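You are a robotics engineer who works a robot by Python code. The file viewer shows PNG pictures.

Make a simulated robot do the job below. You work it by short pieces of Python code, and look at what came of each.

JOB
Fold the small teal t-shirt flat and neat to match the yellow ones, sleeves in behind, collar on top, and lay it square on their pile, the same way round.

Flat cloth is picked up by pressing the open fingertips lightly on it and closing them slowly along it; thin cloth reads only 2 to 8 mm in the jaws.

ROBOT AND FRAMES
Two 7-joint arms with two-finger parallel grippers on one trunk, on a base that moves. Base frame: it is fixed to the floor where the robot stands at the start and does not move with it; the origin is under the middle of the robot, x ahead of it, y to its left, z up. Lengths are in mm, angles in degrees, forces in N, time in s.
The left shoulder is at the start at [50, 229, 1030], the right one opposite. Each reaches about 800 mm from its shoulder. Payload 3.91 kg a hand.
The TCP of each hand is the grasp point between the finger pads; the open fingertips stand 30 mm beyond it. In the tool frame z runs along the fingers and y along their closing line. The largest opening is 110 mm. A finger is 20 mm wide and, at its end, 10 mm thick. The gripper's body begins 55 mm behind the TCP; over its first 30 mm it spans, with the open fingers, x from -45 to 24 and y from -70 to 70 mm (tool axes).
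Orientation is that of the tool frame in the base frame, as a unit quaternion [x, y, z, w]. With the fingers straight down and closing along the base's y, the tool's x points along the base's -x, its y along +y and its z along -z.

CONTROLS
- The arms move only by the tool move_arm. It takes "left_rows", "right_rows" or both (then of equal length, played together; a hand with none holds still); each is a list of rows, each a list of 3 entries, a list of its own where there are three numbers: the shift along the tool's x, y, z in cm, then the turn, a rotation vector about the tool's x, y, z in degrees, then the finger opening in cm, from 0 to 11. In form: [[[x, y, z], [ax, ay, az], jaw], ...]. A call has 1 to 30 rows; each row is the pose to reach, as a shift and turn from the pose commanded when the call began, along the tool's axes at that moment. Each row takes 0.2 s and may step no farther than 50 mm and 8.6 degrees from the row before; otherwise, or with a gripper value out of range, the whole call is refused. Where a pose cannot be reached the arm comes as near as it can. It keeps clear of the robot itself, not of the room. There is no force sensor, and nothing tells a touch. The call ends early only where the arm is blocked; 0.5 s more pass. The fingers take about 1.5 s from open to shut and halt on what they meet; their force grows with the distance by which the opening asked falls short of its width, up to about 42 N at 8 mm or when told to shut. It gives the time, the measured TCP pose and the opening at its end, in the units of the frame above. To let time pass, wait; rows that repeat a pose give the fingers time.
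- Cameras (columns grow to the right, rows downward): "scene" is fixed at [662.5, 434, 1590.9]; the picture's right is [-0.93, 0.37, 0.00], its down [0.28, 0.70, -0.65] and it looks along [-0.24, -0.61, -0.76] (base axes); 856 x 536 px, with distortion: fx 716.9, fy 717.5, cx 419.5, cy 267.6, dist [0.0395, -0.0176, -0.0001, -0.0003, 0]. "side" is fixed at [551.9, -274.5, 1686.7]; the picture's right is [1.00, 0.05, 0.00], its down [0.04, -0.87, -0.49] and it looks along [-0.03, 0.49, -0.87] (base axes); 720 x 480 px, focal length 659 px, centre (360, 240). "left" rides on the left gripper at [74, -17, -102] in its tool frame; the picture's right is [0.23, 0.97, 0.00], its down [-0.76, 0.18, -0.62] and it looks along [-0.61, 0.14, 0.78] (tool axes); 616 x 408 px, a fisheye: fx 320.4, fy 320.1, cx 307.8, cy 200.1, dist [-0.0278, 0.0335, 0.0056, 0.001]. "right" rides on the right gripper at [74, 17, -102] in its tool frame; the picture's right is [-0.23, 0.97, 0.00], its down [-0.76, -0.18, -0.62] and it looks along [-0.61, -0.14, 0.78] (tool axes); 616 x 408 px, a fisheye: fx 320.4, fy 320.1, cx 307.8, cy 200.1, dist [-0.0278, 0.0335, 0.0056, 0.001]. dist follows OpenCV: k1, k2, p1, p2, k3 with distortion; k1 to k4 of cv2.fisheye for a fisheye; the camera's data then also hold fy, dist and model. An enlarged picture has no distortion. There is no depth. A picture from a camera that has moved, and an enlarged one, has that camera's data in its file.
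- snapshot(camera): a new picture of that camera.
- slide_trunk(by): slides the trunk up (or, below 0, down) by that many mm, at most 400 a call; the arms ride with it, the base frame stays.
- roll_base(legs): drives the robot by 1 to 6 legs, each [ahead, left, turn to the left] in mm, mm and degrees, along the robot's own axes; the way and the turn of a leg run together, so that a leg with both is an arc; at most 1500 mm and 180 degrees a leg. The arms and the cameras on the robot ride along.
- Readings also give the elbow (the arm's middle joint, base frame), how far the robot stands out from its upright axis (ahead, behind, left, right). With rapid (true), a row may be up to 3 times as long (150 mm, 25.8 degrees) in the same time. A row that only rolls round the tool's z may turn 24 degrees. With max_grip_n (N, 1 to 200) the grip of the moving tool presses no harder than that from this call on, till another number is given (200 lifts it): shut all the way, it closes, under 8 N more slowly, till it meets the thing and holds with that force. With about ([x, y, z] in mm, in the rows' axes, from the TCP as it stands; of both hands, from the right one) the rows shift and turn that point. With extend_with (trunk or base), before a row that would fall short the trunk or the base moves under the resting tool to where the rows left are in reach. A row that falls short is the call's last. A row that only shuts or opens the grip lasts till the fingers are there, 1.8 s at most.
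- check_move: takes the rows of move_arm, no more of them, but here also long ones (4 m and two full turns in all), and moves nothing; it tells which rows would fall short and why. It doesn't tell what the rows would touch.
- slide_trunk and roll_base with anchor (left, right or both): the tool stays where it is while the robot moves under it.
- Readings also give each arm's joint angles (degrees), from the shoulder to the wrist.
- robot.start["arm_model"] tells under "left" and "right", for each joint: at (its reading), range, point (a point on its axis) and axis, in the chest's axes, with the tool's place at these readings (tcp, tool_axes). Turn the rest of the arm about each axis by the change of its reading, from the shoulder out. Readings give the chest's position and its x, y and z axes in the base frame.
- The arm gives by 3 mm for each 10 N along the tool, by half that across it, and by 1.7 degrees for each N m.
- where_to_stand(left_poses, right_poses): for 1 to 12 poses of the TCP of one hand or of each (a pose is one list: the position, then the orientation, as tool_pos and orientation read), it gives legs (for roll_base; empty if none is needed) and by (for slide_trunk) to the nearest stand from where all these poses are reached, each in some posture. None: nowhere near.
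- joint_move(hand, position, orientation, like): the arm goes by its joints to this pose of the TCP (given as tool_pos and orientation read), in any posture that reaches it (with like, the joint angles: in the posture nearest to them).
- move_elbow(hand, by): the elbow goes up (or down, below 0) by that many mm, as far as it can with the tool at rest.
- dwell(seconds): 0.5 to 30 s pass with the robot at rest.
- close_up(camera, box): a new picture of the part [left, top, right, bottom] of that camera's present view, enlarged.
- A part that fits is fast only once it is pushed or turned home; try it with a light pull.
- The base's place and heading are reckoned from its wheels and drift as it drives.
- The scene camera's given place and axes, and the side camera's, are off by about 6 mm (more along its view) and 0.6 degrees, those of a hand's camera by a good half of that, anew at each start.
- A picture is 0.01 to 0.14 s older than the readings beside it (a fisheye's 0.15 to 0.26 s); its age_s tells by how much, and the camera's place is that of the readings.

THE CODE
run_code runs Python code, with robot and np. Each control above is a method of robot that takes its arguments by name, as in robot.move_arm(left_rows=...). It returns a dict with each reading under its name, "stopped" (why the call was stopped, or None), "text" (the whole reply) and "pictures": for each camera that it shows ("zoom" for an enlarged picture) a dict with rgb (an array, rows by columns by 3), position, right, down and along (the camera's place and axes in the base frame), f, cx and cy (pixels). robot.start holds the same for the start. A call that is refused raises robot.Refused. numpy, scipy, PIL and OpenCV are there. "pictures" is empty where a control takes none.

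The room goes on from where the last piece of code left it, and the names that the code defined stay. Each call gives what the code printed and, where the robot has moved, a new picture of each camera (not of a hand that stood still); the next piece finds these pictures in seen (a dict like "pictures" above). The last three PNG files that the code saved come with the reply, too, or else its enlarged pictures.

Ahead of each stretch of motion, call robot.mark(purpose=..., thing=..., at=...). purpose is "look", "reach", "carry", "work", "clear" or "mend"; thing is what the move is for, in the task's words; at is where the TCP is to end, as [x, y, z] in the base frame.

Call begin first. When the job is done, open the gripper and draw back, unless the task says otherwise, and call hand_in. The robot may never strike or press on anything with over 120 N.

Request:
begin()

```text
The code runs in /workdir/runs/start0.
clock: 0.0
left_tool_pos: [317.9, 148.1, 1158.7]
left_orientation: [0.005, 1.0, 0.0, 0.001]
left_grip_width: 109.8
left_joint angles: [134.0, 37.5, -82.2, 99.7, 133.8, -114.6, 74.2]
left_elbow: [234.0, 401.8, 1211.1]
right_tool_pos: [398.0, -124.2, 1174.6]
right_orientation: [0.003, 1.0, -0.004, 0.002]
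right_grip_width: 109.8
right_joint angles: [132.9, 26.7, -88.4, 79.7, -53.7, 115.7, -117.8]
right_elbow: [259.0, -351.0, 1225.0]
trunk travel left (down, up): [-250.0, 253.0]
robot x, y, heading: [-2.7, -0.5, 0.2]
stands out: [440.0, 300.0, 470.0, 410.0]
chest position: [0.1, -0.1, 1029.9]
chest axes: [[1.0, 0.0, 0.0], [0.0, 1.0, 0.0], [0.0, 0.0, 1.0]]
at 0 s; pictures: scene, right, left, side
```

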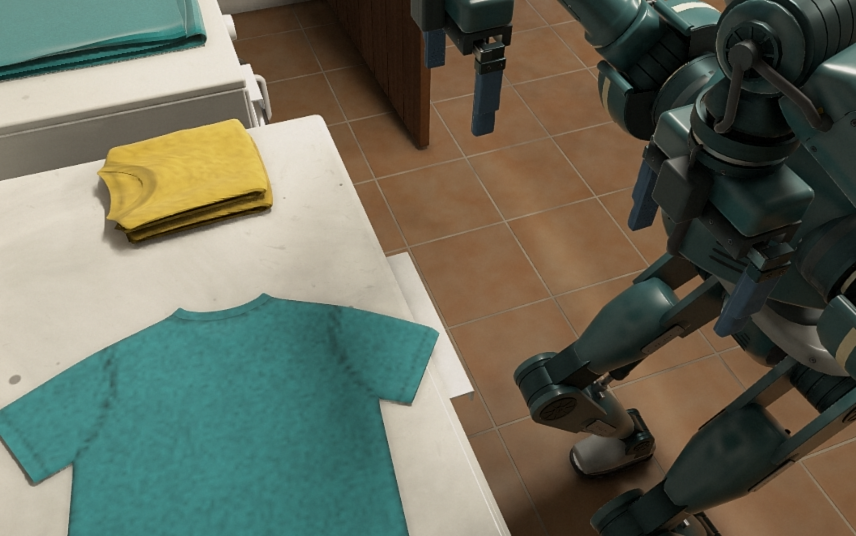

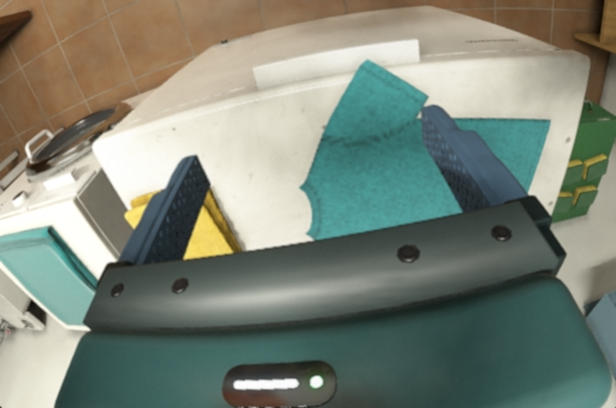

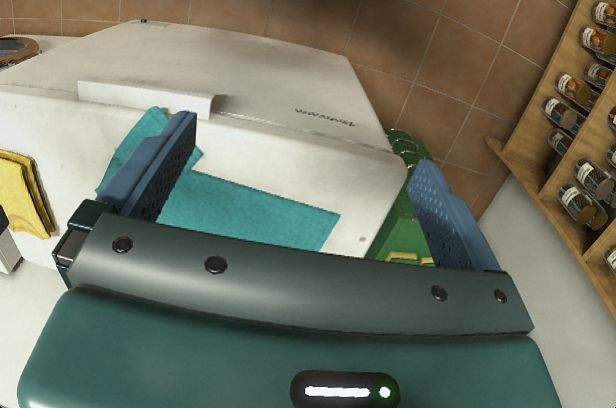

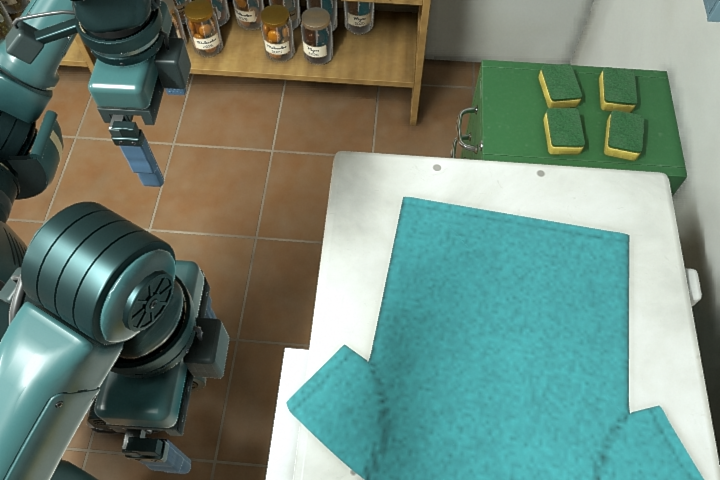

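```python
import os, json
print(os.getcwd(), os.listdir('.'))
st=robot.start
print({k:(v if k not in('pictures','text') else '...') for k,v in st.items()})
for k,p in st['pictures'].items():
    print(k,{kk:(vv if kk!='rgb' else vv.shape) for kk,vv in p.items()})
from PIL import Image
r=robot.close_up(camera='scene',box=[70,90,310,270])
Image.fromarray(r['pictures']['zoom']['rgb']).save('z1.png')
print(r['text'])
print({kk:(vv if kk!='rgb' else vv.shape) for kk,vv in r['pictures']['zoom'].items()})
z_pile=r['pictures']['zoom']
r=robot.close_up(camera='scene',box=[130,260,460,430])
Image.fromarray(r['pictures']['zoom']['rgb']).save('z2.png')
```

```text
/workdir/runs/start0 ['now.json', '.link', '.new', '.mark', '.shown', 'printed.txt', 'pics']
{'stopped': None, 'text': '...', 'clock': 0.0, 'left_tool_pos': [317.9, 148.1, 1158.7], 'left_orientation': [0.005, 1.0, 0.0, 0.001], 'left_grip_width': 109.8, 'left_joint angles': [134.0, 37.5, -82.2, 99.7, 133.8, -114.6, 74.2], 'left_elbow': [234.0, 401.8, 1211.1], 'right_tool_pos': [398.0, -124.2, 1174.6], 'right_orientation': [0.003, 1.0, -0.004, 0.002], 'right_grip_width': 109.8, 'right_joint angles': [132.9, 26.7, -88.4, 79.7, -53.7, 115.7, -117.8], 'right_elbow': [259.0, -351.0, 1225.0], 'trunk travel left (down, up)': [-250.0, 253.0], 'robot x, y, heading': [-2.7, -0.5, 0.2], 'stands out': [440.0, 300.0, 470.0, 410.0], 'chest position': [0.1, -0.1, 1029.9], 'chest axes': [[1.0, 0.0, 0.0], [0.0, 1.0, 0.0], [0.0, 0.0, 1.0]], 'pictures': '...', 'arm_model': {'left': {'at': [134.0, 37.49, -82.18, 99.73, 133.78, -114.59, 74.23], 'range': [[-66.0, 170.0], [-23.0, 147.0], [-147.0, 147.0], [2.0, 144.0], [-164.0, 164.0], [-115.0, 115.0], [-172.0, 172.0]], 'point': [[50.0, 164.6, 0.0], [50.0, 229.0, 0.0], [103.1, 285.6, 51.3], [233.7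, 401.9, 181.2], [269.0, 327.0, 233.8], [317.5, 148.0, 318.6], [317.6, 148.0, 263.6]], 'axis': [[0.0, -1.0, 0.0], [-0.6947, 0.0, 0.7193], [-0.5708, -0.6086, -0.5512], [0.7477, -0.1079, -0.6552], [-0.2379, 0.8777, -0.416], [-0.9649, -0.2625, -0.002], [-0.0019, -0.0006, 1.0]], 'slides': [False, False, False, False, False, False, False], 'tcp': [317.9, 148.1, 128.6], 'tool_axes': [[-1.0, 0.0096, -0.0019], [0.0096, 1.0, 0.0007], [0.0019, 0.0006, -1.0]]}, 'right': {'at': [132.9, 26.73, -88.41, 79.75, -53.65, 115.66, -117.76], 'range': [[-66.0, 170.0], [-23.0, 147.0], [-147.0, 147.0], [2.0, 144.0], [-164.0, 164.0], [-115.0, 115.0], [-172.0, 172.0]], 'point': [[50.0, -164.6, 0.0], [50.0, -229.0, 0.0], [110.8, -270.8, 56.5], [259.0, -350.6, 195.0], [311.3, -286.0, 247.0], [397.4, -123.1, 334.6], [397.6, -123.4, 279.6]], 'axis': [[0.0, -1.0, 0.0], [0.6807, 0.0, -0.7326], [0.6543, -0.4498, 0.608], [-0.6896, -0.0248, 0.7238], [0.422, 0.7985, 0.4294], [-0.8827, 0.4698, -0.0061], [0.0035, -0.0063, -1.0]], 'slides': [False, False, False, False, False, False, False], 'tcp': [398.1, -124.3, 144.6], 'tool_axes': [[-1.0, 0.0046, -0.0036], [0.0046, 1.0, -0.0063], [0.0035, -0.0063, -1.0]]}}}
scene {'position': array([ 662.5,  434. , 1590.9]), 'right': array([-0.9295,  0.3687,  0.    ]), 'down': array([ 0.2789,  0.7032, -0.6541]), 'along': array([-0.2411, -0.608 , -0.7564]), 'f': 716.9, 'cx': 419.5, 'cy': 267.6, 'fy': 717.5, 'dist': array([ 0.0395, -0.0176, -0.0001, -0.0003,  0.    ]), 'model': 'radial', 'age_s': 0.02, 'rgb': (536, 856, 3)}
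right {'position': array([ 323.4, -105.8, 1276.2]), 'right': array([ 0.2322,  0.9727, -0.0034]), 'down': array([ 0.7588, -0.179 ,  0.6263]), 'along': array([ 0.6085, -0.148 , -0.7796]), 'f': 320.4, 'cx': 307.8, 'cy': 200.1, 'fy': 320.1, 'dist': array([-0.0278,  0.0335,  0.0056,  0.001 ]), 'model': 'fisheye', 'age_s': 0.16, 'rgb': (408, 616, 3)}
left {'position': array([ 243.1,  131.5, 1260.3]), 'right': array([-0.2174,  0.9761,  0.0022]), 'down': array([0.7623, 0.1685, 0.6249]), 'along': array([ 0.6097,  0.1376, -0.7807]), 'f': 320.4, 'cx': 307.8, 'cy': 200.1, 'fy': 320.1, 'dist': array([-0.0278,  0.0335,  0.0056,  0.001 ]), 'model': 'fisheye', 'age_s': 0.193, 'rgb': (408, 616, 3)}
side {'position': array([ 551.9, -274.5, 1686.7]), 'right': array([0.9987, 0.0517, 0.    ]), 'down': array([ 0.045 , -0.8686, -0.4935]), 'along': array([-0.0255,  0.4928, -0.8698]), 'f': 659.4, 'cx': 360.0, 'cy': 240.0, 'age_s': 0.031, 'rgb': (480, 720, 3)}
2.99 times; it has an f, cx and cy of its own
{'position': array([ 662.5,  434. , 1590.9]), 'right': array([-0.9295,  0.3687,  0.    ]), 'down': array([ 0.2789,  0.7032, -0.6541]), 'along': array([-0.2411, -0.608 , -0.7564]), 'f': 2145.5, 'cx': 1109.7, 'cy': 529.2, 'age_s': 0.02, 'rgb': (537, 856, 3)}
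at 0 s; pictures: z1.png, z2.png
```

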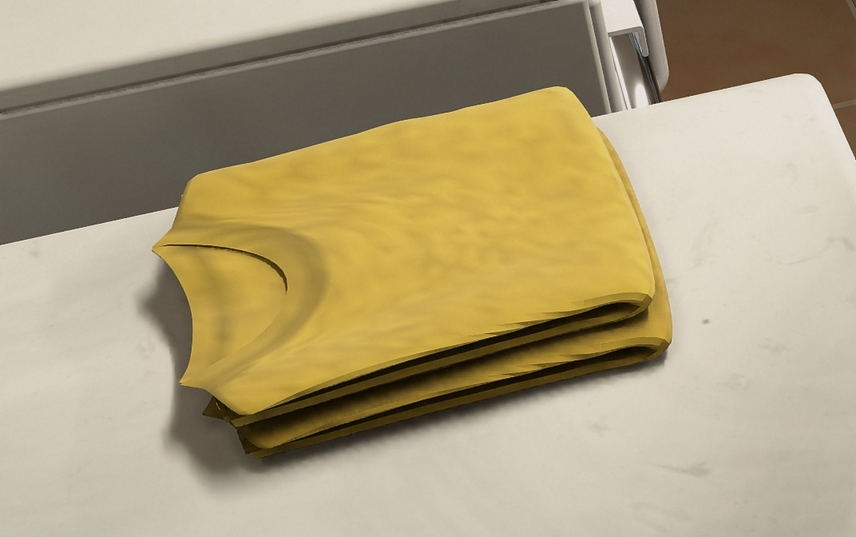

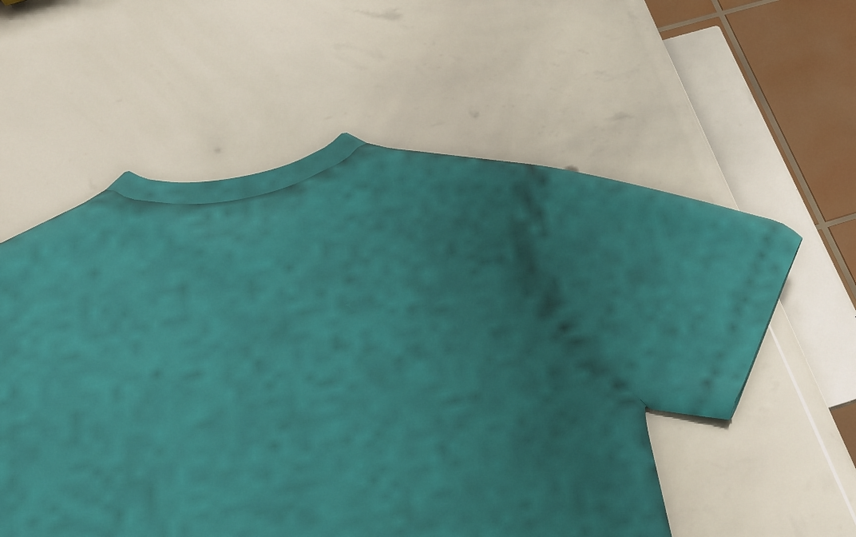

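```python
import cv2
from scipy.spatial.transform import Rotation as R
def ray(p,uv):
    uv=np.array(uv,float).reshape(-1,1,2)
    K=np.array([[p['f'],0,p['cx']],[0,p.get('fy',p['f']),p['cy']],[0,0,1.]])
    m=p.get('model')
    if m=='fisheye': n=cv2.fisheye.undistortPoints(uv,K,np.array(p['dist'],float))
    elif m=='radial': n=cv2.undistortPoints(uv,K,np.array(p['dist'],float))
    else: n=cv2.undistortPoints(uv,K,None)
    n=n.reshape(-1,2)
    d=n[:,:1]*np.array(p['right'])+n[:,1:]*np.array(p['down'])+np.array(p['along'])
    return d/np.linalg.norm(d,axis=1,keepdims=True)
def onz(p,uv,z):
    d=ray(p,uv);o=np.array(p['position'])
    return o+d*((z-o[2])/d[:,2:3])
def proj(p,X):
    X=np.array(X,float).reshape(-1,3)-np.array(p['position'])
    c=np.stack([X@np.array(p['right']),X@np.array(p['down']),X@np.array(p['along'])],1)
    K=np.array([[p['f'],0,p['cx']],[0,p.get('fy',p['f']),p['cy']],[0,0,1.]])
    m=p.get('model')
    if m=='fisheye':
        r=np.hypot(c[:,0],c[:,1])+1e-9; th=np.arctan2(r,c[:,2]);k=p['dist']
        td=th*(1+k[0]*th**2+k[1]*th**4+k[2]*th**6+k[3]*th**8)
        return np.stack([K[0,0]*td*c[:,0]/r+K[0,2],K[1,1]*td*c[:,1]/r+K[1,2]],1)
    x=c[:,0]/c[:,2];y=c[:,1]/c[:,2]
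    if m=='radial':
        k1,k2,p1,p2,k3=p['dist'];r2=x*x+y*y;s=1+k1*r2+k2*r2**2+k3*r2**3
        x,y=x*s+2*p1*x*y+p2*(r2+2*x*x),y*s+p1*(r2+2*y*y)+2*p2*x*y
    return np.stack([K[0,0]*x+K[0,2],K[1,1]*y+K[1,2]],1)
def tri(*obs):
    A=np.zeros((3,3));b=np.zeros(3);L=[]
    for p,uv in obs:
        d=ray(p,uv)[0];M=np.eye(3)-np.outer(d,d);A+=M;b+=M@np.array(p['position']);L.append((M,np.array(p['position'])))
    X=np.linalg.solve(A,b)
    return X.round(1),[round(float(np.linalg.norm(M@(X-o))),1) for M,o in L]
def ortho(p,z,x0=350,x1=1050,y0=-550,y1=500,s=1.0,grid=True):
    # picture: up = +x, left = +y
    xs=np.arange(x1,x0,-1/s);ys=np.arange(y1,y0,-1/s)
    Y,X=np.meshgrid(ys,xs)
    uv=proj(p,np.stack([X.ravel(),Y.ravel(),np.full(X.size,z)],1)).astype(np.float32)
    im=cv2.remap(p['rgb'],uv[:,0].reshape(X.shape),uv[:,1].reshape(X.shape),cv2.INTER_LINEAR)
    im=np.ascontiguousarray(im)
    if grid:
        ov=im.copy()
        for x in range(int(np.ceil(x0/50)*50),int(x1)+1,50):
            r=int((x1-x)*s);cv2.line(ov,(0,r),(im.shape[1],r),(255,0,0) if x%100==0 else (255,160,160),1)
        for y in range(int(np.ceil(y0/50)*50),int(y1)+1,50):
            c=int((y1-y)*s);cv2.line(ov,(c,0),(c,im.shape[0]),(255,0,0) if y%100==0 else (255,160,160),1)
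        im=cv2.addWeighted(im,0.7,ov,0.3,0)
        for x in range(int(np.ceil(x0/100)*100),int(x1)+1,100): cv2.putText(im,str(x),(2,int((x1-x)*s)-2),0,0.4,(0,0,255),1)
        for y in range(int(np.ceil(y0/100)*100),int(y1)+1,100): cv2.putText(im,str(y),(int((y1-y)*s)+2,12),0,0.4,(0,0,255),1)
    return im
def save(im,n): Image.fromarray(im).save(n)
P0=st['pictures']
sc,sd=P0['scene'],P0['side']
print('near sleeve top',tri((sc,(438,333)),(sd,(287,404))))
print('near sleeve bottom',tri((sc,(411,404)),(sd,(345,345))))
print('near armpit',tri((sc,(379,400)),(sd,(369,361))))
print('far armpit',tri((sc,(73,462)),(sd,(630,412))))
print('far sleeve bottom',tri((sc,(34,484)),(sd,(661,406))))
print('handle corner',tri((sc,(473,391)),(sd,(284,348))))
print('near sleeve top',tri((sc,(438,333)),(sd,(287,404)),(P0['right'],(367,59))))
print('near hem',tri((sd,(404,197)),(P0['right'],(550,120)),(P0['left'],(340,214))))
print('collar',tri((sc,(265,293)),(P0['right'],(300,187))))
```

```text
near sleeve top (array([447. , -47.5, 855.7]), [0.4, 0.4])
near sleeve bottom (array([515.4,  34.8, 856.9]), [0.6, 0.6])
near armpit (array([548.,  15., 855.]), [0.7, 0.7])
far armpit (array([881.2, -35.5, 856.3]), [0.6, 0.6])
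far sleeve bottom (array([921.7, -25.5, 855.3]), [0.3, 0.3])
handle corner (array([433.3,  34. , 835. ]), [0.8, 0.8])
near sleeve top (array([443.3, -50.1, 848.4]), [2.3, 5.4, 5.4])
near hem (array([586.7, 272. , 845.1]), [8.2, 4.4, 6.0])
collar (array([ 631.1, -195.6,  846.5]), [2.8, 2.8])
at 0 s; pictures: none, as the robot has not moved
```

```python
save(ortho(sc,854,x0=400,x1=1100,y0=-600,y1=400),'o1.png')
save(ortho(sd,854,x0=400,x1=1100,y0=-600,y1=400),'o2.png')
save(ortho(P0['right'],848,x0=400,x1=1100,y0=-600,y1=400),'o3.png')
```

```text
at 0 s; pictures: o1.png, o2.png, o3.png
```

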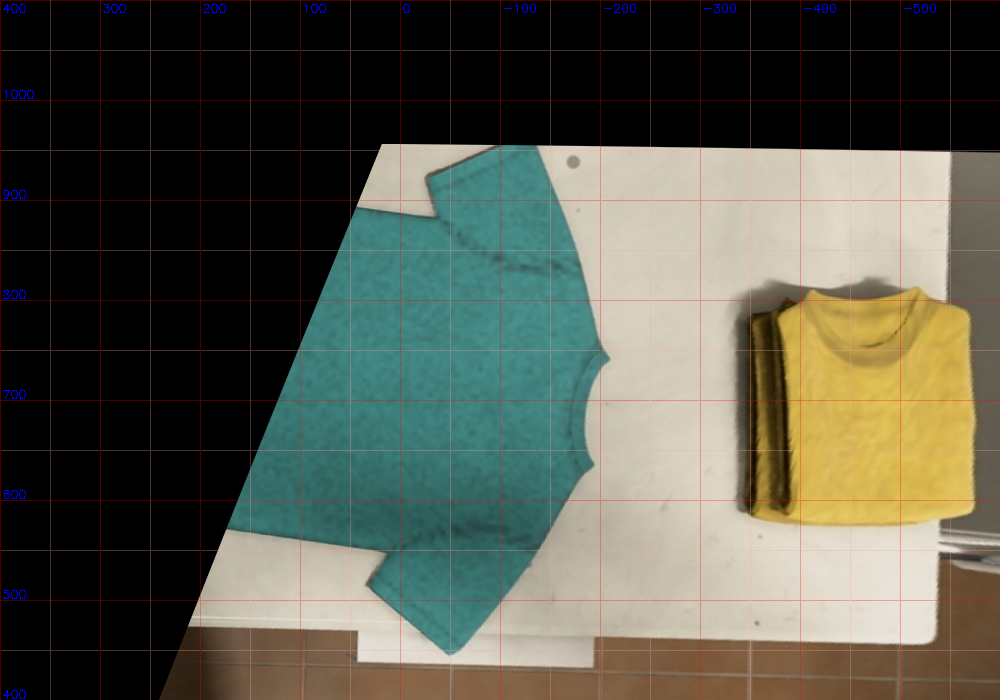

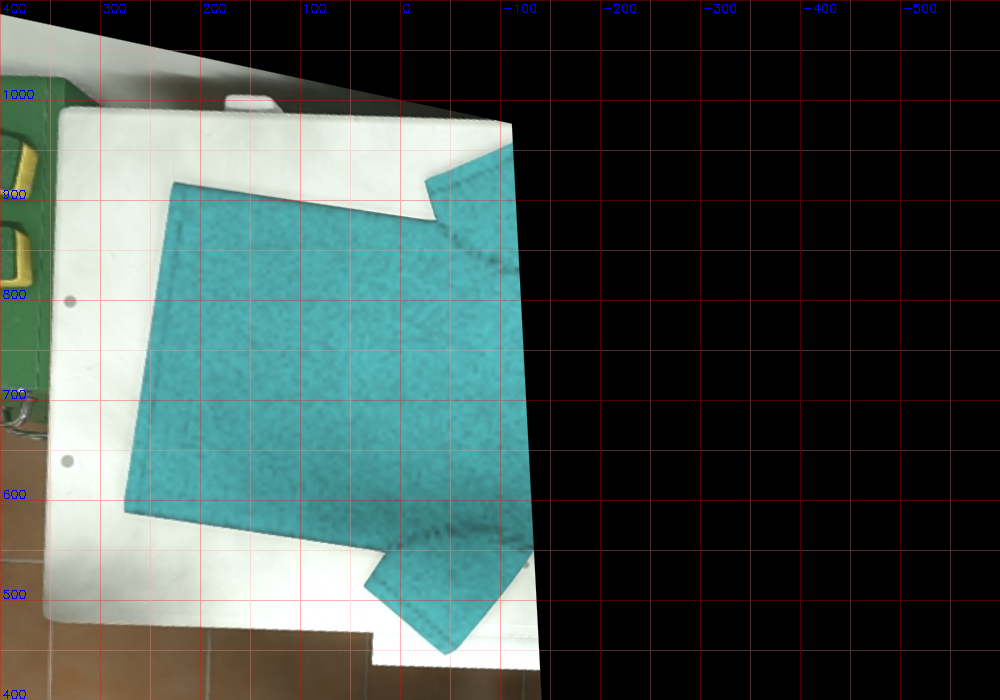

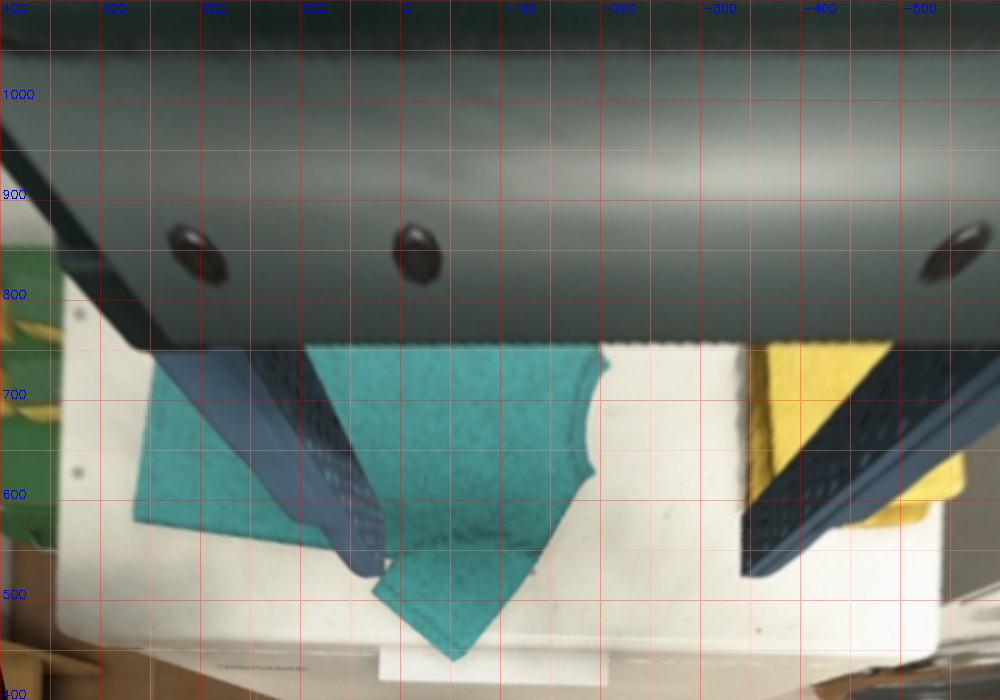

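```python
def zoom(cam,box,name=None):
    r=robot.close_up(camera=cam,box=[int(b) for b in box]);p=r['pictures']['zoom']
    if name: save(p['rgb'],name)
    return p
za=zoom('scene',[0,390,130,500],'z1.png')
zb=zoom('scene',[85,160,205,255],'z2.png')
zc=zoom('right',[100,165,270,285],'z3.png')
print('toe',onz(sc,[(571,462),(592,520)],20))
for z in (400,450,500,550): print('knee',z,onz(sc,[(516,378)],z))
for z in (885,890,895,900): print(z,onz(z_pile,[(190,177),(565,87),(650,297),(245,413),(153,250),(180,383)],z)[:,:2].round().tolist())
print(onz(z_pile,[(665,355),(260,460)],855).round())
```

```text
toe [[  53.79004276 -139.6427083    20.        ]
 [  78.98939764   -2.93277903   20.        ]]
knee 400 [[ 213.33487796 -191.9584031   400.        ]]
knee 450 [[ 232.19309956 -165.67750617  450.        ]]
knee 500 [[ 251.05132116 -139.39660924  500.        ]]
knee 550 [[ 269.90954276 -113.1157123   550.        ]]
885 [[784.0, -525.0], [591.0, -527.0], [588.0, -352.0], [778.0, -344.0], [807.0, -474.0], [804.0, -375.0]]
890 [[783.0, -518.0], [592.0, -521.0], [589.0, -346.0], [778.0, -339.0], [806.0, -468.0], [803.0, -369.0]]
895 [[782.0, -511.0], [592.0, -514.0], [589.0, -341.0], [777.0, -333.0], [805.0, -462.0], [802.0, -363.0]]
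900 [[781.0, -504.0], [593.0, -507.0], [590.0, -335.0], [776.0, -328.0], [804.0, -455.0], [801.0, -358.0]]
[[ 588. -342.  855.]
 [ 781. -343.  855.]]
at 0 s; pictures: z1.png, z2.png, z3.png
```

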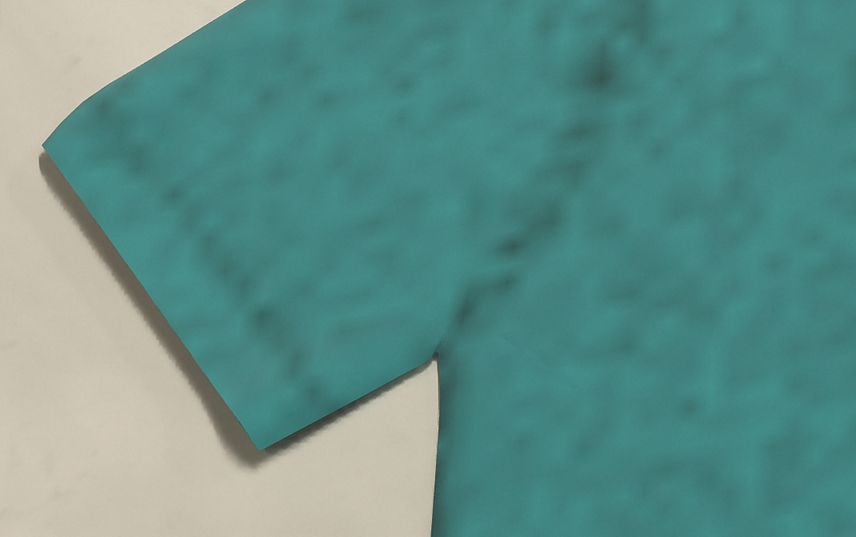

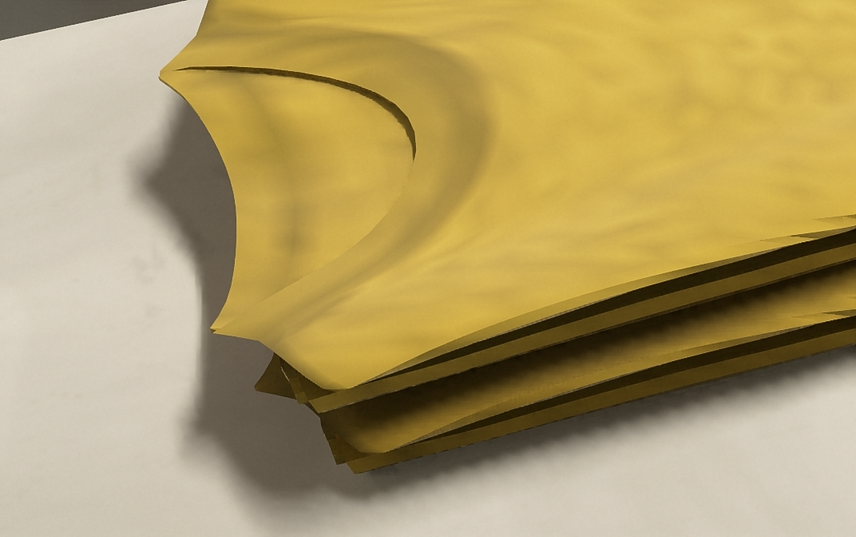

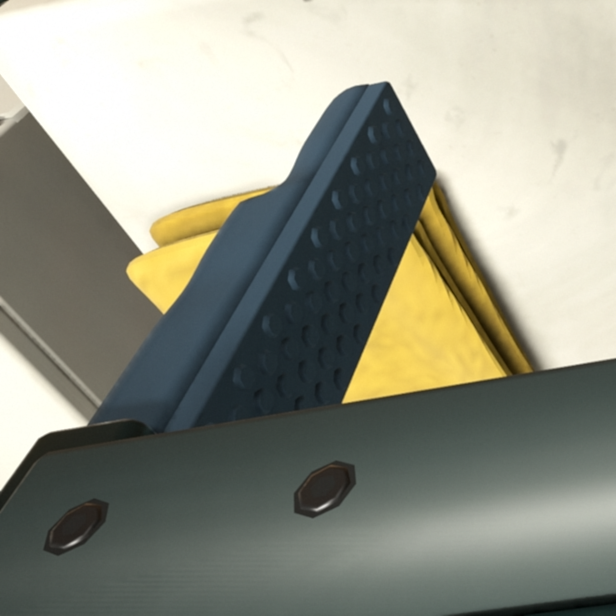

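```python
zk=zoom('scene',[490,300,856,536],'z1.png')
zf=zoom('scene',[400,0,560,150],'z2.png')
zg=zoom('scene',[600,140,830,350],'z3.png')
print(onz(sc,[(635,428)],100),onz(sc,[(635,428)],70))
```

```text
[[ -93.14840484 -130.10445349  100.        ]] [[-108.35361789 -141.45540499   70.        ]]
at 0 s; pictures: z1.png, z2.png, z3.png
```

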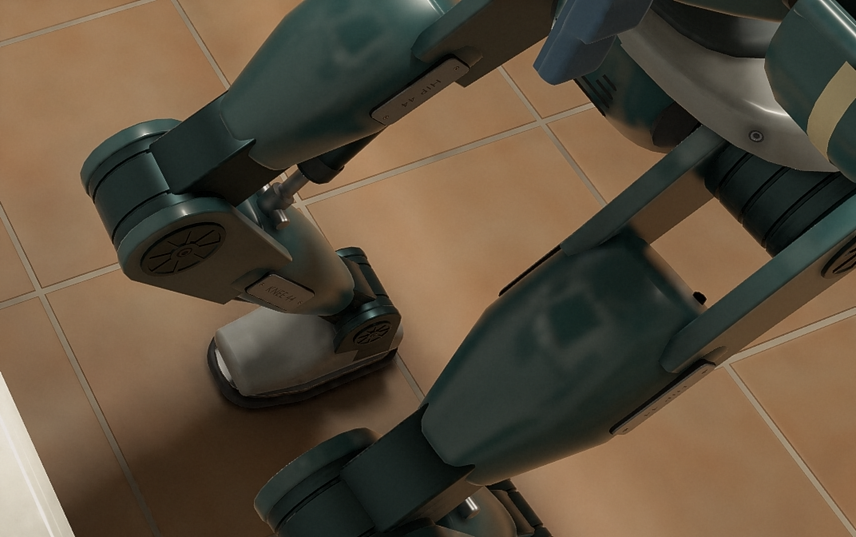

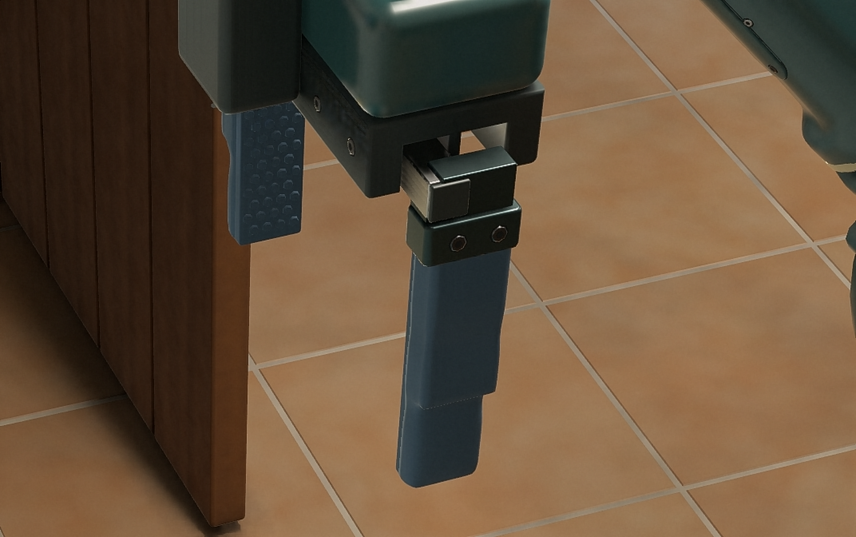

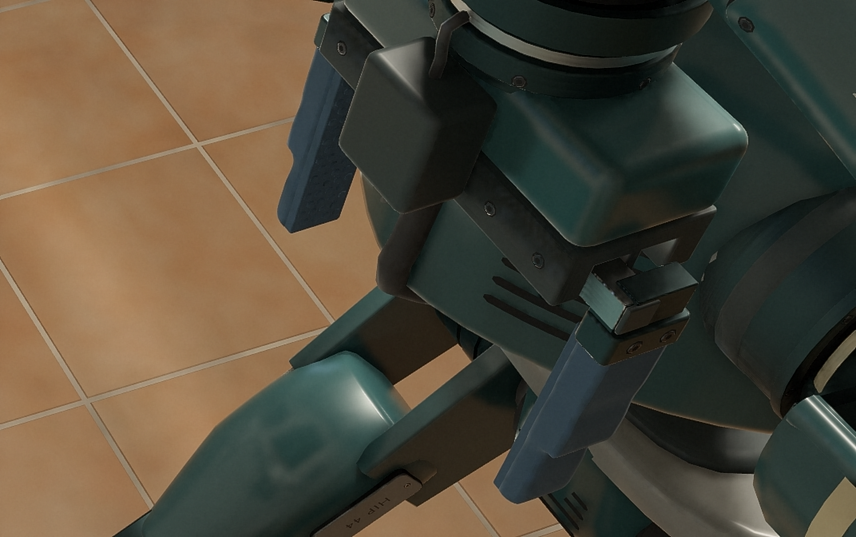

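```python
from scipy.optimize import least_squares
def f(v):
    x,z,d,w=v
    return (proj(zk,[(x,-d-w,z),(x,d-w,z),(x,-d+w,z)])-np.array([(81,178),(255,505),(119,255)])).ravel()
s=least_squares(f,[250,450,130,40]);print(s.x.round(),s.fun.round(1))
def tool(hand,r):
    return np.array(r[hand+'_tool_pos'],float),R.from_quat(r[hand+'_orientation'])
for h,zz in (('right',zf),('left',zg)):
    p,q=tool(h,st)
    print(h,proj(zz,p+q.apply([(-10,-55,30),(10,-55,30),(-10,55,30),(10,55,30),(-10,65,30),(10,65,30)])).round().tolist())
AM=st['arm_model']
def fk(h,q):
    m=AM[h];Rm=np.eye(3);t=np.zeros(3);pts=[]
    for i in range(7):
        a=np.array(m['axis'][i]);a=a/np.linalg.norm(a);p=np.array(m['point'][i])
        pts.append(Rm@p+t)
        Ri=R.from_rotvec(a*np.radians(q[i]-m['at'][i])).as_matrix()
        t=Rm@(p-Ri@p)+t;Rm=Rm@Ri
    return Rm@np.array(m['tcp'])+t, Rm@np.array(m['tool_axes']).T, pts
for h in AM:
    _,_,pts=fk(h,AM[h]['at']);print(h,np.linalg.norm(pts[3]-pts[1]),np.linalg.norm(pts[5]-pts[3]))
    q=list(AM[h]['at']);q[3]=2;_,_,pts=fk(h,q);print(np.linalg.norm(pts[5]-pts[1]))
```

```text
[227. 415. 147.  38.] [-3.8  2.2  3.3 -1.8  0.1 -0.1]
right [[245.0, 253.0], [307.0, 239.0], [395.0, 473.0], [462.0, 456.0], [410.0, 495.0], [477.0, 478.0]]
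left [[281.0, 237.0], [331.0, 222.0], [471.0, 476.0], [525.0, 458.0], [491.0, 501.0], [545.0, 482.0]]
left 310.60189954345094 300.6100630384818
610.5043738378412
right 310.63251600564934 300.6642146980582
610.5912095137666
at 0 s; pictures: none, as the robot has not moved
```

```python
print('rack foot',onz(sd,[(414,123),(60,75)],0).round())
print('panel foot',onz(sc,[(422,148),(330,10)],0).round())
d=ray(zg,[(362,185),(385,262),(410,285)])
for y in (-140,-100,-60,0): print('chest',y,(zg['position']+d*((y-zg['position'][1])/d[:,1:2])).round().tolist())
print('washer',onz(sc,[(243,83),(0,138),(215,10)],850).round())
# exact shirt outline
zs1=zoom('side',[270,320,410,480],'z1.png')
zs2=zoom('side',[370,160,490,240],'z2.png')
zs3=zoom('right',[290,20,450,150],'z3.png')
```

```text
rack foot [[ 656. 1130.    0.]
 [-558. 1277.    0.]]
panel foot [[  -52. -1344.     0.]
 [  -23. -2319.     0.]]
chest -140 [[50.0, -140.0, 838.0], [9.0, -140.0, 756.0], [-20.0, -140.0, 722.0]]
chest -100 [[93.0, -100.0, 890.0], [54.0, -100.0, 814.0], [27.0, -100.0, 783.0]]
chest -60 [[136.0, -60.0, 943.0], [100.0, -60.0, 872.0], [75.0, -60.0, 843.0]]
chest 0 [[200.0, 0.0, 1021.0], [168.0, 0.0, 959.0], [146.0, 0.0, 934.0]]
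washer [[ 556. -671.  850.]
 [ 948. -662.  850.]
 [ 553. -929.  850.]]
at 0 s; pictures: z1.png, z2.png, z3.png
```

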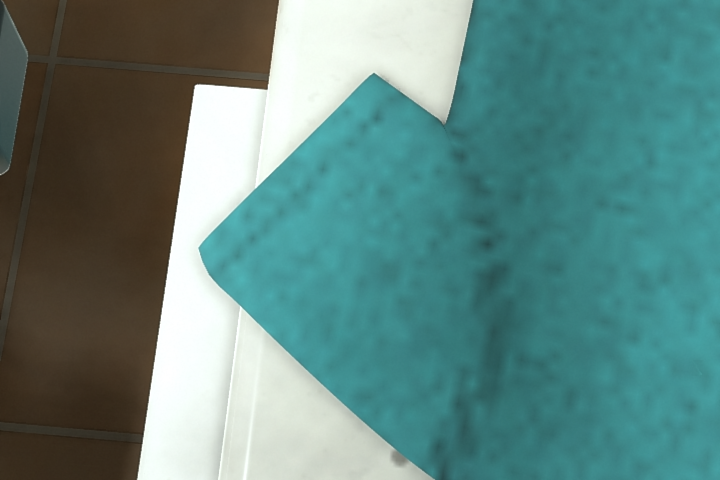

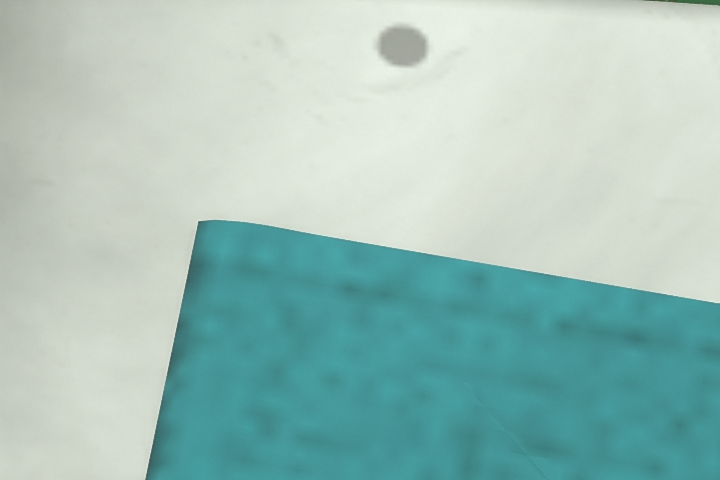

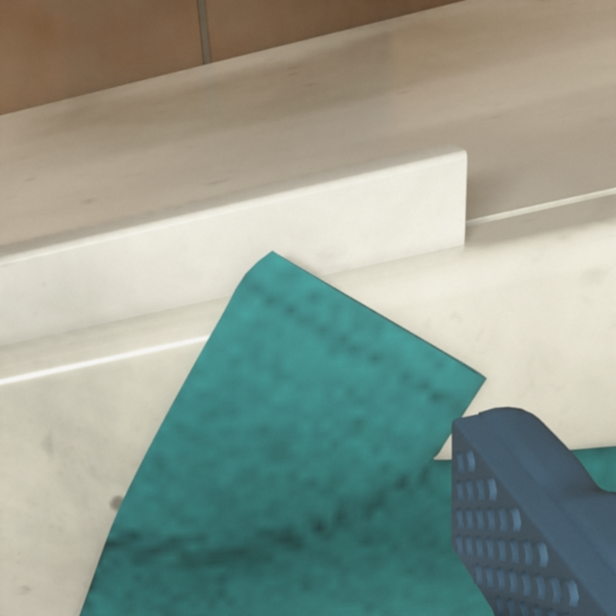

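```python
def adj(p,v):
    q=dict(p);Rr=R.from_rotvec(np.radians(v[3:6]))
    q['position']=np.array(p['position'])+v[:3]
    for k in('right','down','along'): q[k]=Rr.apply(np.array(p[k],float))
    return q
zsA=zoom('scene',[350,300,470,420],'z1.png')
zsB=zoom('side',[100,120,200,200],'z2.png')
zsC=zoom('left',[130,90,370,260],'z3.png')
```

```text
at 0 s; pictures: z1.png, z2.png, z3.png
```

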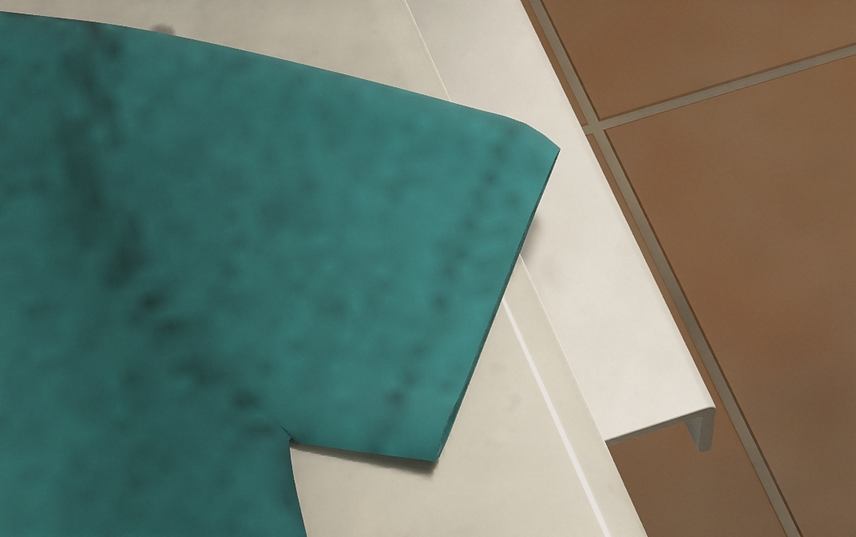

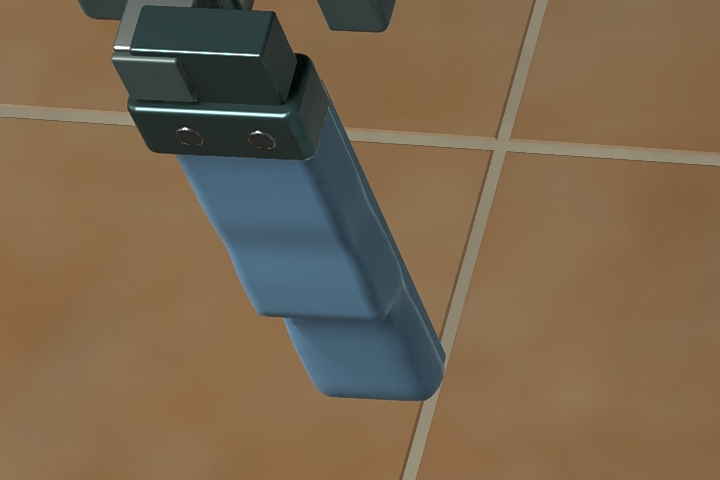

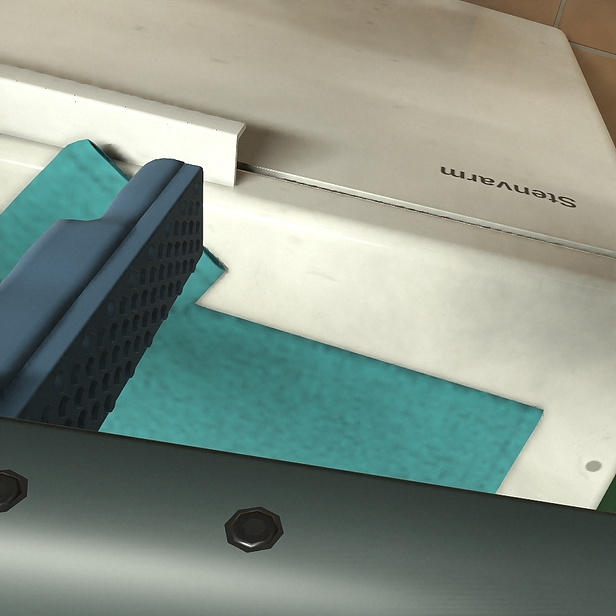

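```python
pr,qr=tool('right',st);pl,ql=tool('left',st)
ties={
'st':[('scene',zsA,(560,149)),('side',zs1,(198,247)),('right',zs3,(273,251)),('left',zsC,(88,139))],
'sb':[('scene',zsA,(438,460)),('side',zs1,(374,73)),('right',zs3,(486,378)),('left',zsC,(227,267))],
'ap':[('scene',zsA,(290,438)),('side',zs1,(445,124)),('right',zs3,(433,459)),('left',zsC,(195,303))],
'hem':[('side',zs2,(198,221)),('left',zsC,(543,409)),('right',P0['right'],(550,120))],
'dot':[('side',zs2,(402,46)),('left',zsC,(593,466)),('right',P0['right'],(568,140))],
'han':[('scene',zsA,(714,407)),('side',zs1,(195,85)),('right',zs3,(466,152)),('left',zsC,(245,124))],
'fap':[('scene',za,(437,353)),('side',sd,(630,412))],
'fsb':[('scene',za,(261,450)),('side',sd,(661,406))],
'col':[('scene',sc,(265,293)),('right',P0['right'],(300,187))],
}
fing=[('scene',zf,'right',(-10,-55,30),(239,244)),('scene',zf,'right',(10,-55,30),(301,231)),
('scene',zg,'left',(-10,-55,30),(293,233)),('scene',zg,'left',(10,-55,30),(340,217)),
('side',zsB,'left',(0,-63,30),(378,398)),
('right',zs3,'right',(10,55,30),(453,420)),('right',zs3,'right',(-10,55,30),(453,543)),('right',zc,'right',(10,-55,30),(387,83)),('right',zc,'right',(-10,-55,30),(437,175)),
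('left',zsC,'left',(10,-55,30),(203,167)),('left',zsC,'left',(-10,-55,30),(203,250))]
cams=['scene','side','right','left'];names=list(ties)
X0=np.array([tri(*[(p,uv) for c,p,uv in ties[n]])[0] for n in names])
def res(v):
    C={c:v[6*i:6*i+6].copy() for i,c in enumerate(cams)};off={'right':v[24:27],'left':v[27:30]};X=v[30:].reshape(-1,3);out=[]
    for c in cams:
        s_=(5,0.45) if c in('scene','side') else (2.5,0.25)
        out+=list(C[c][:3]/s_[0])+list(C[c][3:]/s_[1])
    out+=list(v[24:30]/2.5)
    for c in('right','left'): C[c][:3]+=off[c]
    for n,x in zip(names,X):
        for c,p,uv in ties[n]:
            out+=list((proj(adj(p,C[c]),x)[0]-uv)/p['f']*np.linalg.norm(x-p['position'])/(0.8 if p['f']>800 else 1.6))
    for c,p,h,t,uv in fing:
        pp,qq=tool(h,st);x=pp+qq.apply(t)+off[h]
        out+=list((proj(adj(p,C[c]),x)[0]-uv)/p['f']*np.linalg.norm(x-p['position'])/0.8)
    z=[X[names.index(n),2] for n in('ap','hem','fap','col')];out+=list((z-np.mean(z))/1.0)
    return np.array(out)
s=least_squares(res,np.r_[np.zeros(30),X0.ravel()])
print(s.x[:24].reshape(4,6).round(2),s.x[24:30].round(1),np.abs(s.fun).max())
cov=np.linalg.inv(s.jac.T@s.jac);sg=np.sqrt(np.diag(cov))[30:].reshape(-1,3)
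for n,x,g in zip(names,s.x[30:].reshape(-1,3),sg):print(n,x.round(1),g.round(1))
CAL={c:s.x[6*i:6*i+6].copy() for i,c in enumerate(cams)}
```

```text
[[ 2.43 -5.94 -5.87  0.05  0.13 -0.43]
 [-4.16 -0.2   1.53 -0.49 -0.06  0.14]
 [ 2.63 -2.06  1.54  0.27  0.12 -0.1 ]
 [ 0.46 -0.52  0.66 -0.23 -0.16  0.21]] [ 0.3  0.1  0.4 -0.1  1.4  1.2] 3.1034101691705156
st [441.7 -51.1 849. ] [2.  1.9 3.2]
sb [511.1  29.9 851.5] [2.1 1.9 3.2]
ap [543.8   8.5 850.1] [2.1 1.9 3.2]
hem [583.7 267.8 850.7] [2.6 2.7 3.5]
dot [635.  325.7 849.2] [3.  3.3 4.3]
han [429.2  29.2 824.7] [2.  1.9 3.4]
fap [879.5 -41.2 850.9] [3.6 2.5 3.4]
fsb [917.2 -31.3 852.6] [3.8 2.6 4. ]
col [ 628.8 -193.9  850.6] [2.7 2.7 3.4]
at 0 s; pictures: none, as the robot has not moved
```

```python
from scipy.spatial.transform import Slerp
def C(cam,p): return adj(p,CAL[cam])
R0=R.from_quat([0,1,0,0])
def ori(yaw,lean=0,lean_az=0):
    # fingers down, yawed; then leaned so that the fingers point toward azimuth lean_az by 'lean' degrees
    a=np.radians(lean_az);ax=np.array([np.sin(a),-np.cos(a),0])
    return R.from_rotvec(ax*np.radians(lean))*R.from_euler('z',yaw,degrees=True)*R0
def tcp(tip,q): return np.array(tip,float)-q.apply([0,0,30.])
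last=st;cmd={}
def sync(r):
    global last
    last=r
    for h in('left','right'):
        p,q=tool(h,r);cmd[h]=(p,q,cmd[h][2] if h in cmd else 110.)
sync(st)
def torows(h,poses):
    p0,q0,_=cmd[h]
    return [[(q0.inv().apply(p-p0)/10).round(4).tolist(),np.degrees((q0.inv()*q).as_rotvec()).round(4).tolist(),round(float(j)/10,3)] for p,q,j in poses]
def show(r):
    for h in('left','right'):
        p,q=tool(h,r);print(h,'tcp',p,'err',(p-cmd[h][0]).round(1),'rot',round(np.degrees((q*cmd[h][1].inv()).magnitude()),1),'w',r[h+'_grip_width'],'j',r[h+'_joint angles'],'elb',r[h+'_elbow'])
    print('t',r['clock'],'stopped',r['stopped'],'base',r['robot x, y, heading'],'chest',r['chest position'])
def go(L=None,Rr=None,quiet=False,**kw):
    global last
    a={}
    if L is not None:a['left_rows']=torows('left',L)
    if Rr is not None:a['right_rows']=torows('right',Rr)
    r=robot.move_arm(**a,**kw);last=r
    if L is not None:cmd['left']=L[-1]
    if Rr is not None:cmd['right']=Rr[-1]
    if r['stopped'] or 'short' in r['text']: print(r['text'])
    if not quiet: show(r)
    return r
def ease(n): 
    t=np.arange(1,n+1)/n
    return 0.35*t+0.65*(3*t*t-2*t**3)
def line(a,b,n,e=True,via=None):
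    ts=ease(n) if e else np.arange(1,n+1)/n
    sl=Slerp([0,1],R.concatenate([a[1],b[1]]));out=[]
    for t in np.clip(ts,0,1):
        p=a[0]*(1-t)+b[0]*t if via is None else (1-t)**2*a[0]+2*t*(1-t)*np.array(via)+t*t*b[0]
        out.append((p,sl(t),a[2]*(1-t)+b[2]*t))
    return out
def steps(h,P):
    P=[cmd[h]]+P
    return round(max(np.linalg.norm(a[0]-b[0]) for a,b in zip(P,P[1:])),1),round(max(np.degrees((a[1].inv()*b[1]).magnitude()) for a,b in zip(P,P[1:])),1)
def ik(h,p,q,chest,q0,head=0):
    Rb=R.from_euler('z',head,degrees=True)
    pt=Rb.inv().apply(p-np.array(chest));Rt=Rb.inv()*q;rg=np.array(AM[h]['range'])
    def f(j):
        x,M,pts=fk(h,j)
        return np.r_[(x-pt),np.degrees((R.from_matrix(M)*Rt.inv()).as_rotvec())*3,(j-q0)*0.01,0.1*np.maximum(0,j-rg[:,1]+12),0.1*np.maximum(0,rg[:,0]+12-j)]
    s=least_squares(f,np.clip(q0,rg[:,0]+.1,rg[:,1]-.1),bounds=(rg[:,0],rg[:,1]))
    return s.x,np.linalg.norm(s.fun[:6])
def iktest(h,P,chest,q0=None,head=0):
    j=np.array(q0 if q0 is not None else last[h+'_joint angles'],float)
    for p,q,_ in P:
        j,e=ik(h,p,q,chest,j,head);print(h,p.round(),j.round(),round(e,1))
    return j
scC,sdC=C('scene',sc),C('side',sd)
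H=onz(sdC,[(404,197),(629,235)],851);Cc=onz(scC,[(265,293),(179,308)],851)
print(H.round(1),Cc.round(1))
O=H.mean(0);ev=Cc.mean(0)-O;print(np.linalg.norm(ev),np.degrees(np.arctan2(ev[1],ev[0])));ev/=np.linalg.norm(ev);eu=np.array([-ev[1],ev[0],0])
def uv_(X): X=np.array(X)-O;return np.stack([X@eu,X@ev],-1).round(1)
print(uv_(H),uv_(Cc),uv_(s.x[30:].reshape(-1,3)),uv_(onz(C('scene',za),[(43,146)],852)))
chest=(110,110,1130)
iktest('left',[(tcp(t,q),q,0) for t,q in [((600,250,850),ori(-98)),((440,240,870),ori(-90)),((505,240,915),ori(-90)),((575,240,860),ori(-90,20,180))]],chest)
iktest('right',[(tcp(t,q),q,0) for t,q in [((500,-15,850),ori(-130)),((380,-40,870),ori(-121)),((505,-40,985),ori(-90)),((635,-40,860),ori(-59,20,180))]],chest)
```

```text
[[585.2 267.8 851. ]
 [914.5 219.9 851. ]] [[ 629.2 -194.5  851. ]
 [ 737.1 -211.4  851. ]]
451.7588317183449 -98.49453101223578
[[-166.4    0.6]
 [ 166.4   -0.6]] [[-54.6 451.3]
 [ 54.6 452.2]] [[-261.2  337.2]
 [-204.5  246.9]
 [-169.   263.2]
 [-167.9    0.8]
 [-125.7  -64. ]
 [-285.4  259.7]
 [ 170.4  262.7]
 [ 206.1  247.4]
 [ -55.1  450.8]] [[262.9 337.8]]
left [600. 250. 880.] [  94.   32. -106.   92.   93.  -76.  -39.] 0.0
left [440. 240. 900.] [  97.   42. -106.  129.   87.  -78.   -3.] 0.0
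left [505. 240. 945.] [ 101.   40. -102.  116.   96.  -82.  -15.] 0.0
left [585. 240. 888.] [  89.   26. -101.   76.  107.  -92.  -41.] 0.0
right [500. -15. 880.] [  94.   38. -106.  115.  -93.   76.   27.] 0.0
right [380. -40. 900.] [  97.   47. -108.  142.  -97.   79.   35.] 0.0
right [ 505.  -40. 1015.] [105.  43. -93. 115. -77.  92. -19.] 0.0
right [645. -40. 888.] [ 86.  19. -96.  55. -77.  98. -85.] 0.0
at 0 s; pictures: none, as the robot has not moved
```

```python
def W(u,v,z): return np.array([*(O+u*eu+v*ev)[:2],z])
azu=np.degrees(np.arctan2(eu[1],eu[0]))
cuffT,cuffB=np.array([441.7,-51.1,0]),np.array([511.1,29.9,0])
ct=(cuffB-cuffT)/np.linalg.norm(cuffB-cuffT);cn=np.array([ct[1],-ct[0],0])
wL,wR=32.,36.
gL=W(-167+5+wL/2,20,0);gR=cuffT+ct*56+cn*(6+wR/2)
qL=ori(-90+azu);qR=ori(-90+np.degrees(np.arctan2(cn[1],cn[0])))
print(gL,gR,gR-cn*wR/2)
robot.mark(purpose='reach',thing='near hem corner and near sleeve of the teal t-shirt',at=[float(gR[0]),float(gR[1]),880])
r=robot.slide_trunk(by=100);sync(r)
r=robot.roll_base(legs=[[90,130,0]]);sync(r);show(r);print(r['stands out'])
hL=(tcp(gL+[0,0,890],qL),qL,wL);hR=(tcp(gR+[0,0,890],qR),qR,wR)
PL=line(cmd['left'],hL,24,via=hL[0]+[-20,0,200]);PR=line(cmd['right'],hR,24,via=hR[0]+[0,0,200])
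print(steps('left',PL),steps('right',PR))
print(robot.check_move(left_rows=torows('left',PL),right_rows=torows('right',PR))['text'])
```

```text
[602.50701098 245.63523927   0.        ] [496.36100355 -24.18950594   0.        ] [482.69200259 -12.47804092   0.        ]
left tcp [ 405.1  275.7 1258.9] err [0. 0. 0.] rot 0.0 w 109.8 j [134.0, 37.5, -82.2, 99.8, 133.8, -114.5, 74.2] elb [322.0, 531.1, 1312.2]
right tcp [ 485.     3.2 1274.4] err [0. 0. 0.] rot 0.0 w 109.8 j [132.8, 26.8, -88.4, 79.9, -53.7, 115.6, -117.7] elb [346.0, -222.1, 1325.0]
t 3.7 stopped None base [86.7, 130.8, -0.2] chest [87.2, 128.5, 1130.5]
[440.0, 300.0, 470.0, 410.0]
(np.float64(21.8), np.float64(5.4)) (np.float64(19.8), np.float64(7.2))
every row is in reach
at 4 s; pictures: scene, right, left, side
```

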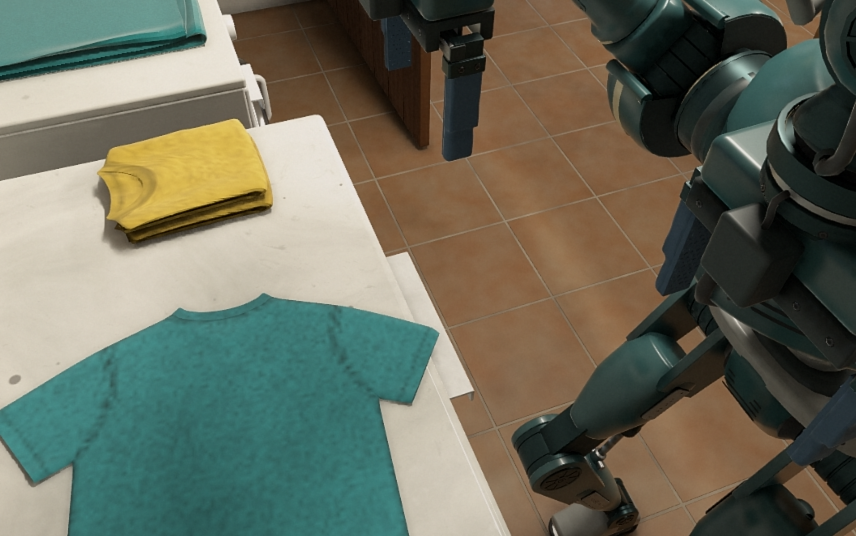

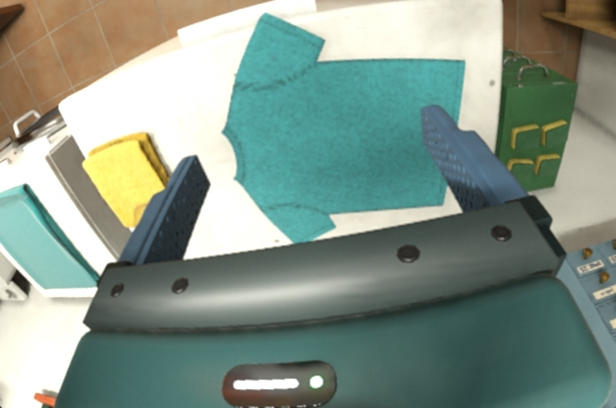

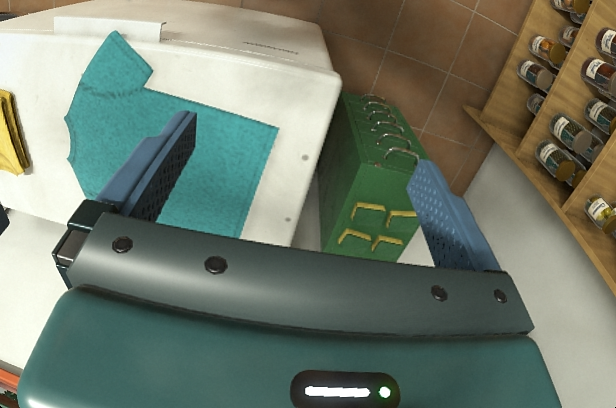

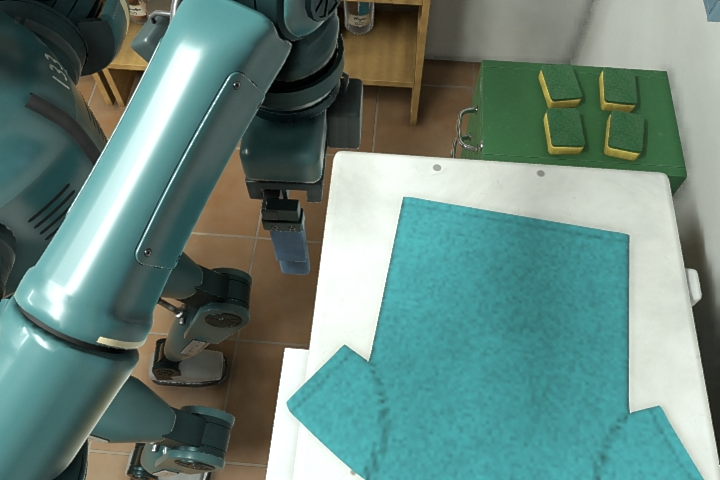

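```python
S1=dict(seen)
def ony(p,uv,y):
    d=ray(p,uv);return p['position']+d*((y-p['position'][1])/d[:,1:2])
print('knee front',ony(C('side',S1['side']),[(249,290)],130+147).round(),ony(C('side',S1['side']),[(234,430)],130-147).round(),'chest',ony(C('side',S1['side']),[(107,140)],130).round())
zp2=zoom('right',[70,115,190,235],'z1.png')
zl2=zoom('left',[50,20,320,200],'z2.png')
r=go(PL,PR)
```

```text
knee front [[292. 277. 462.]] [[314. -17. 519.]] chest [[ 266.  130. 1145.]]
left tcp [602.7 246.8 919.9] err [ 0.2  1.2 -0.1] rot 0.2 w 31.9 j [94.5, 27.6, -100.4, 84.5, 94.9, -82.1, -42.1] elb [422.0, 484.0, 1148.9]
right tcp [497.3 -23.2 920. ] err [0.9 1.  0. ] rot 0.3 w 36.1 j [117.6, 34.8, -127.5, 113.2, -75.7, 63.3, 17.9] elb [376.1, -263.8, 1241.0]
t 9.4 stopped None base [87.0, 131.2, -0.2] chest [87.6, 129.3, 1130.4]
at 9 s; pictures: scene, right, left, side, z1.png, z2.png
```

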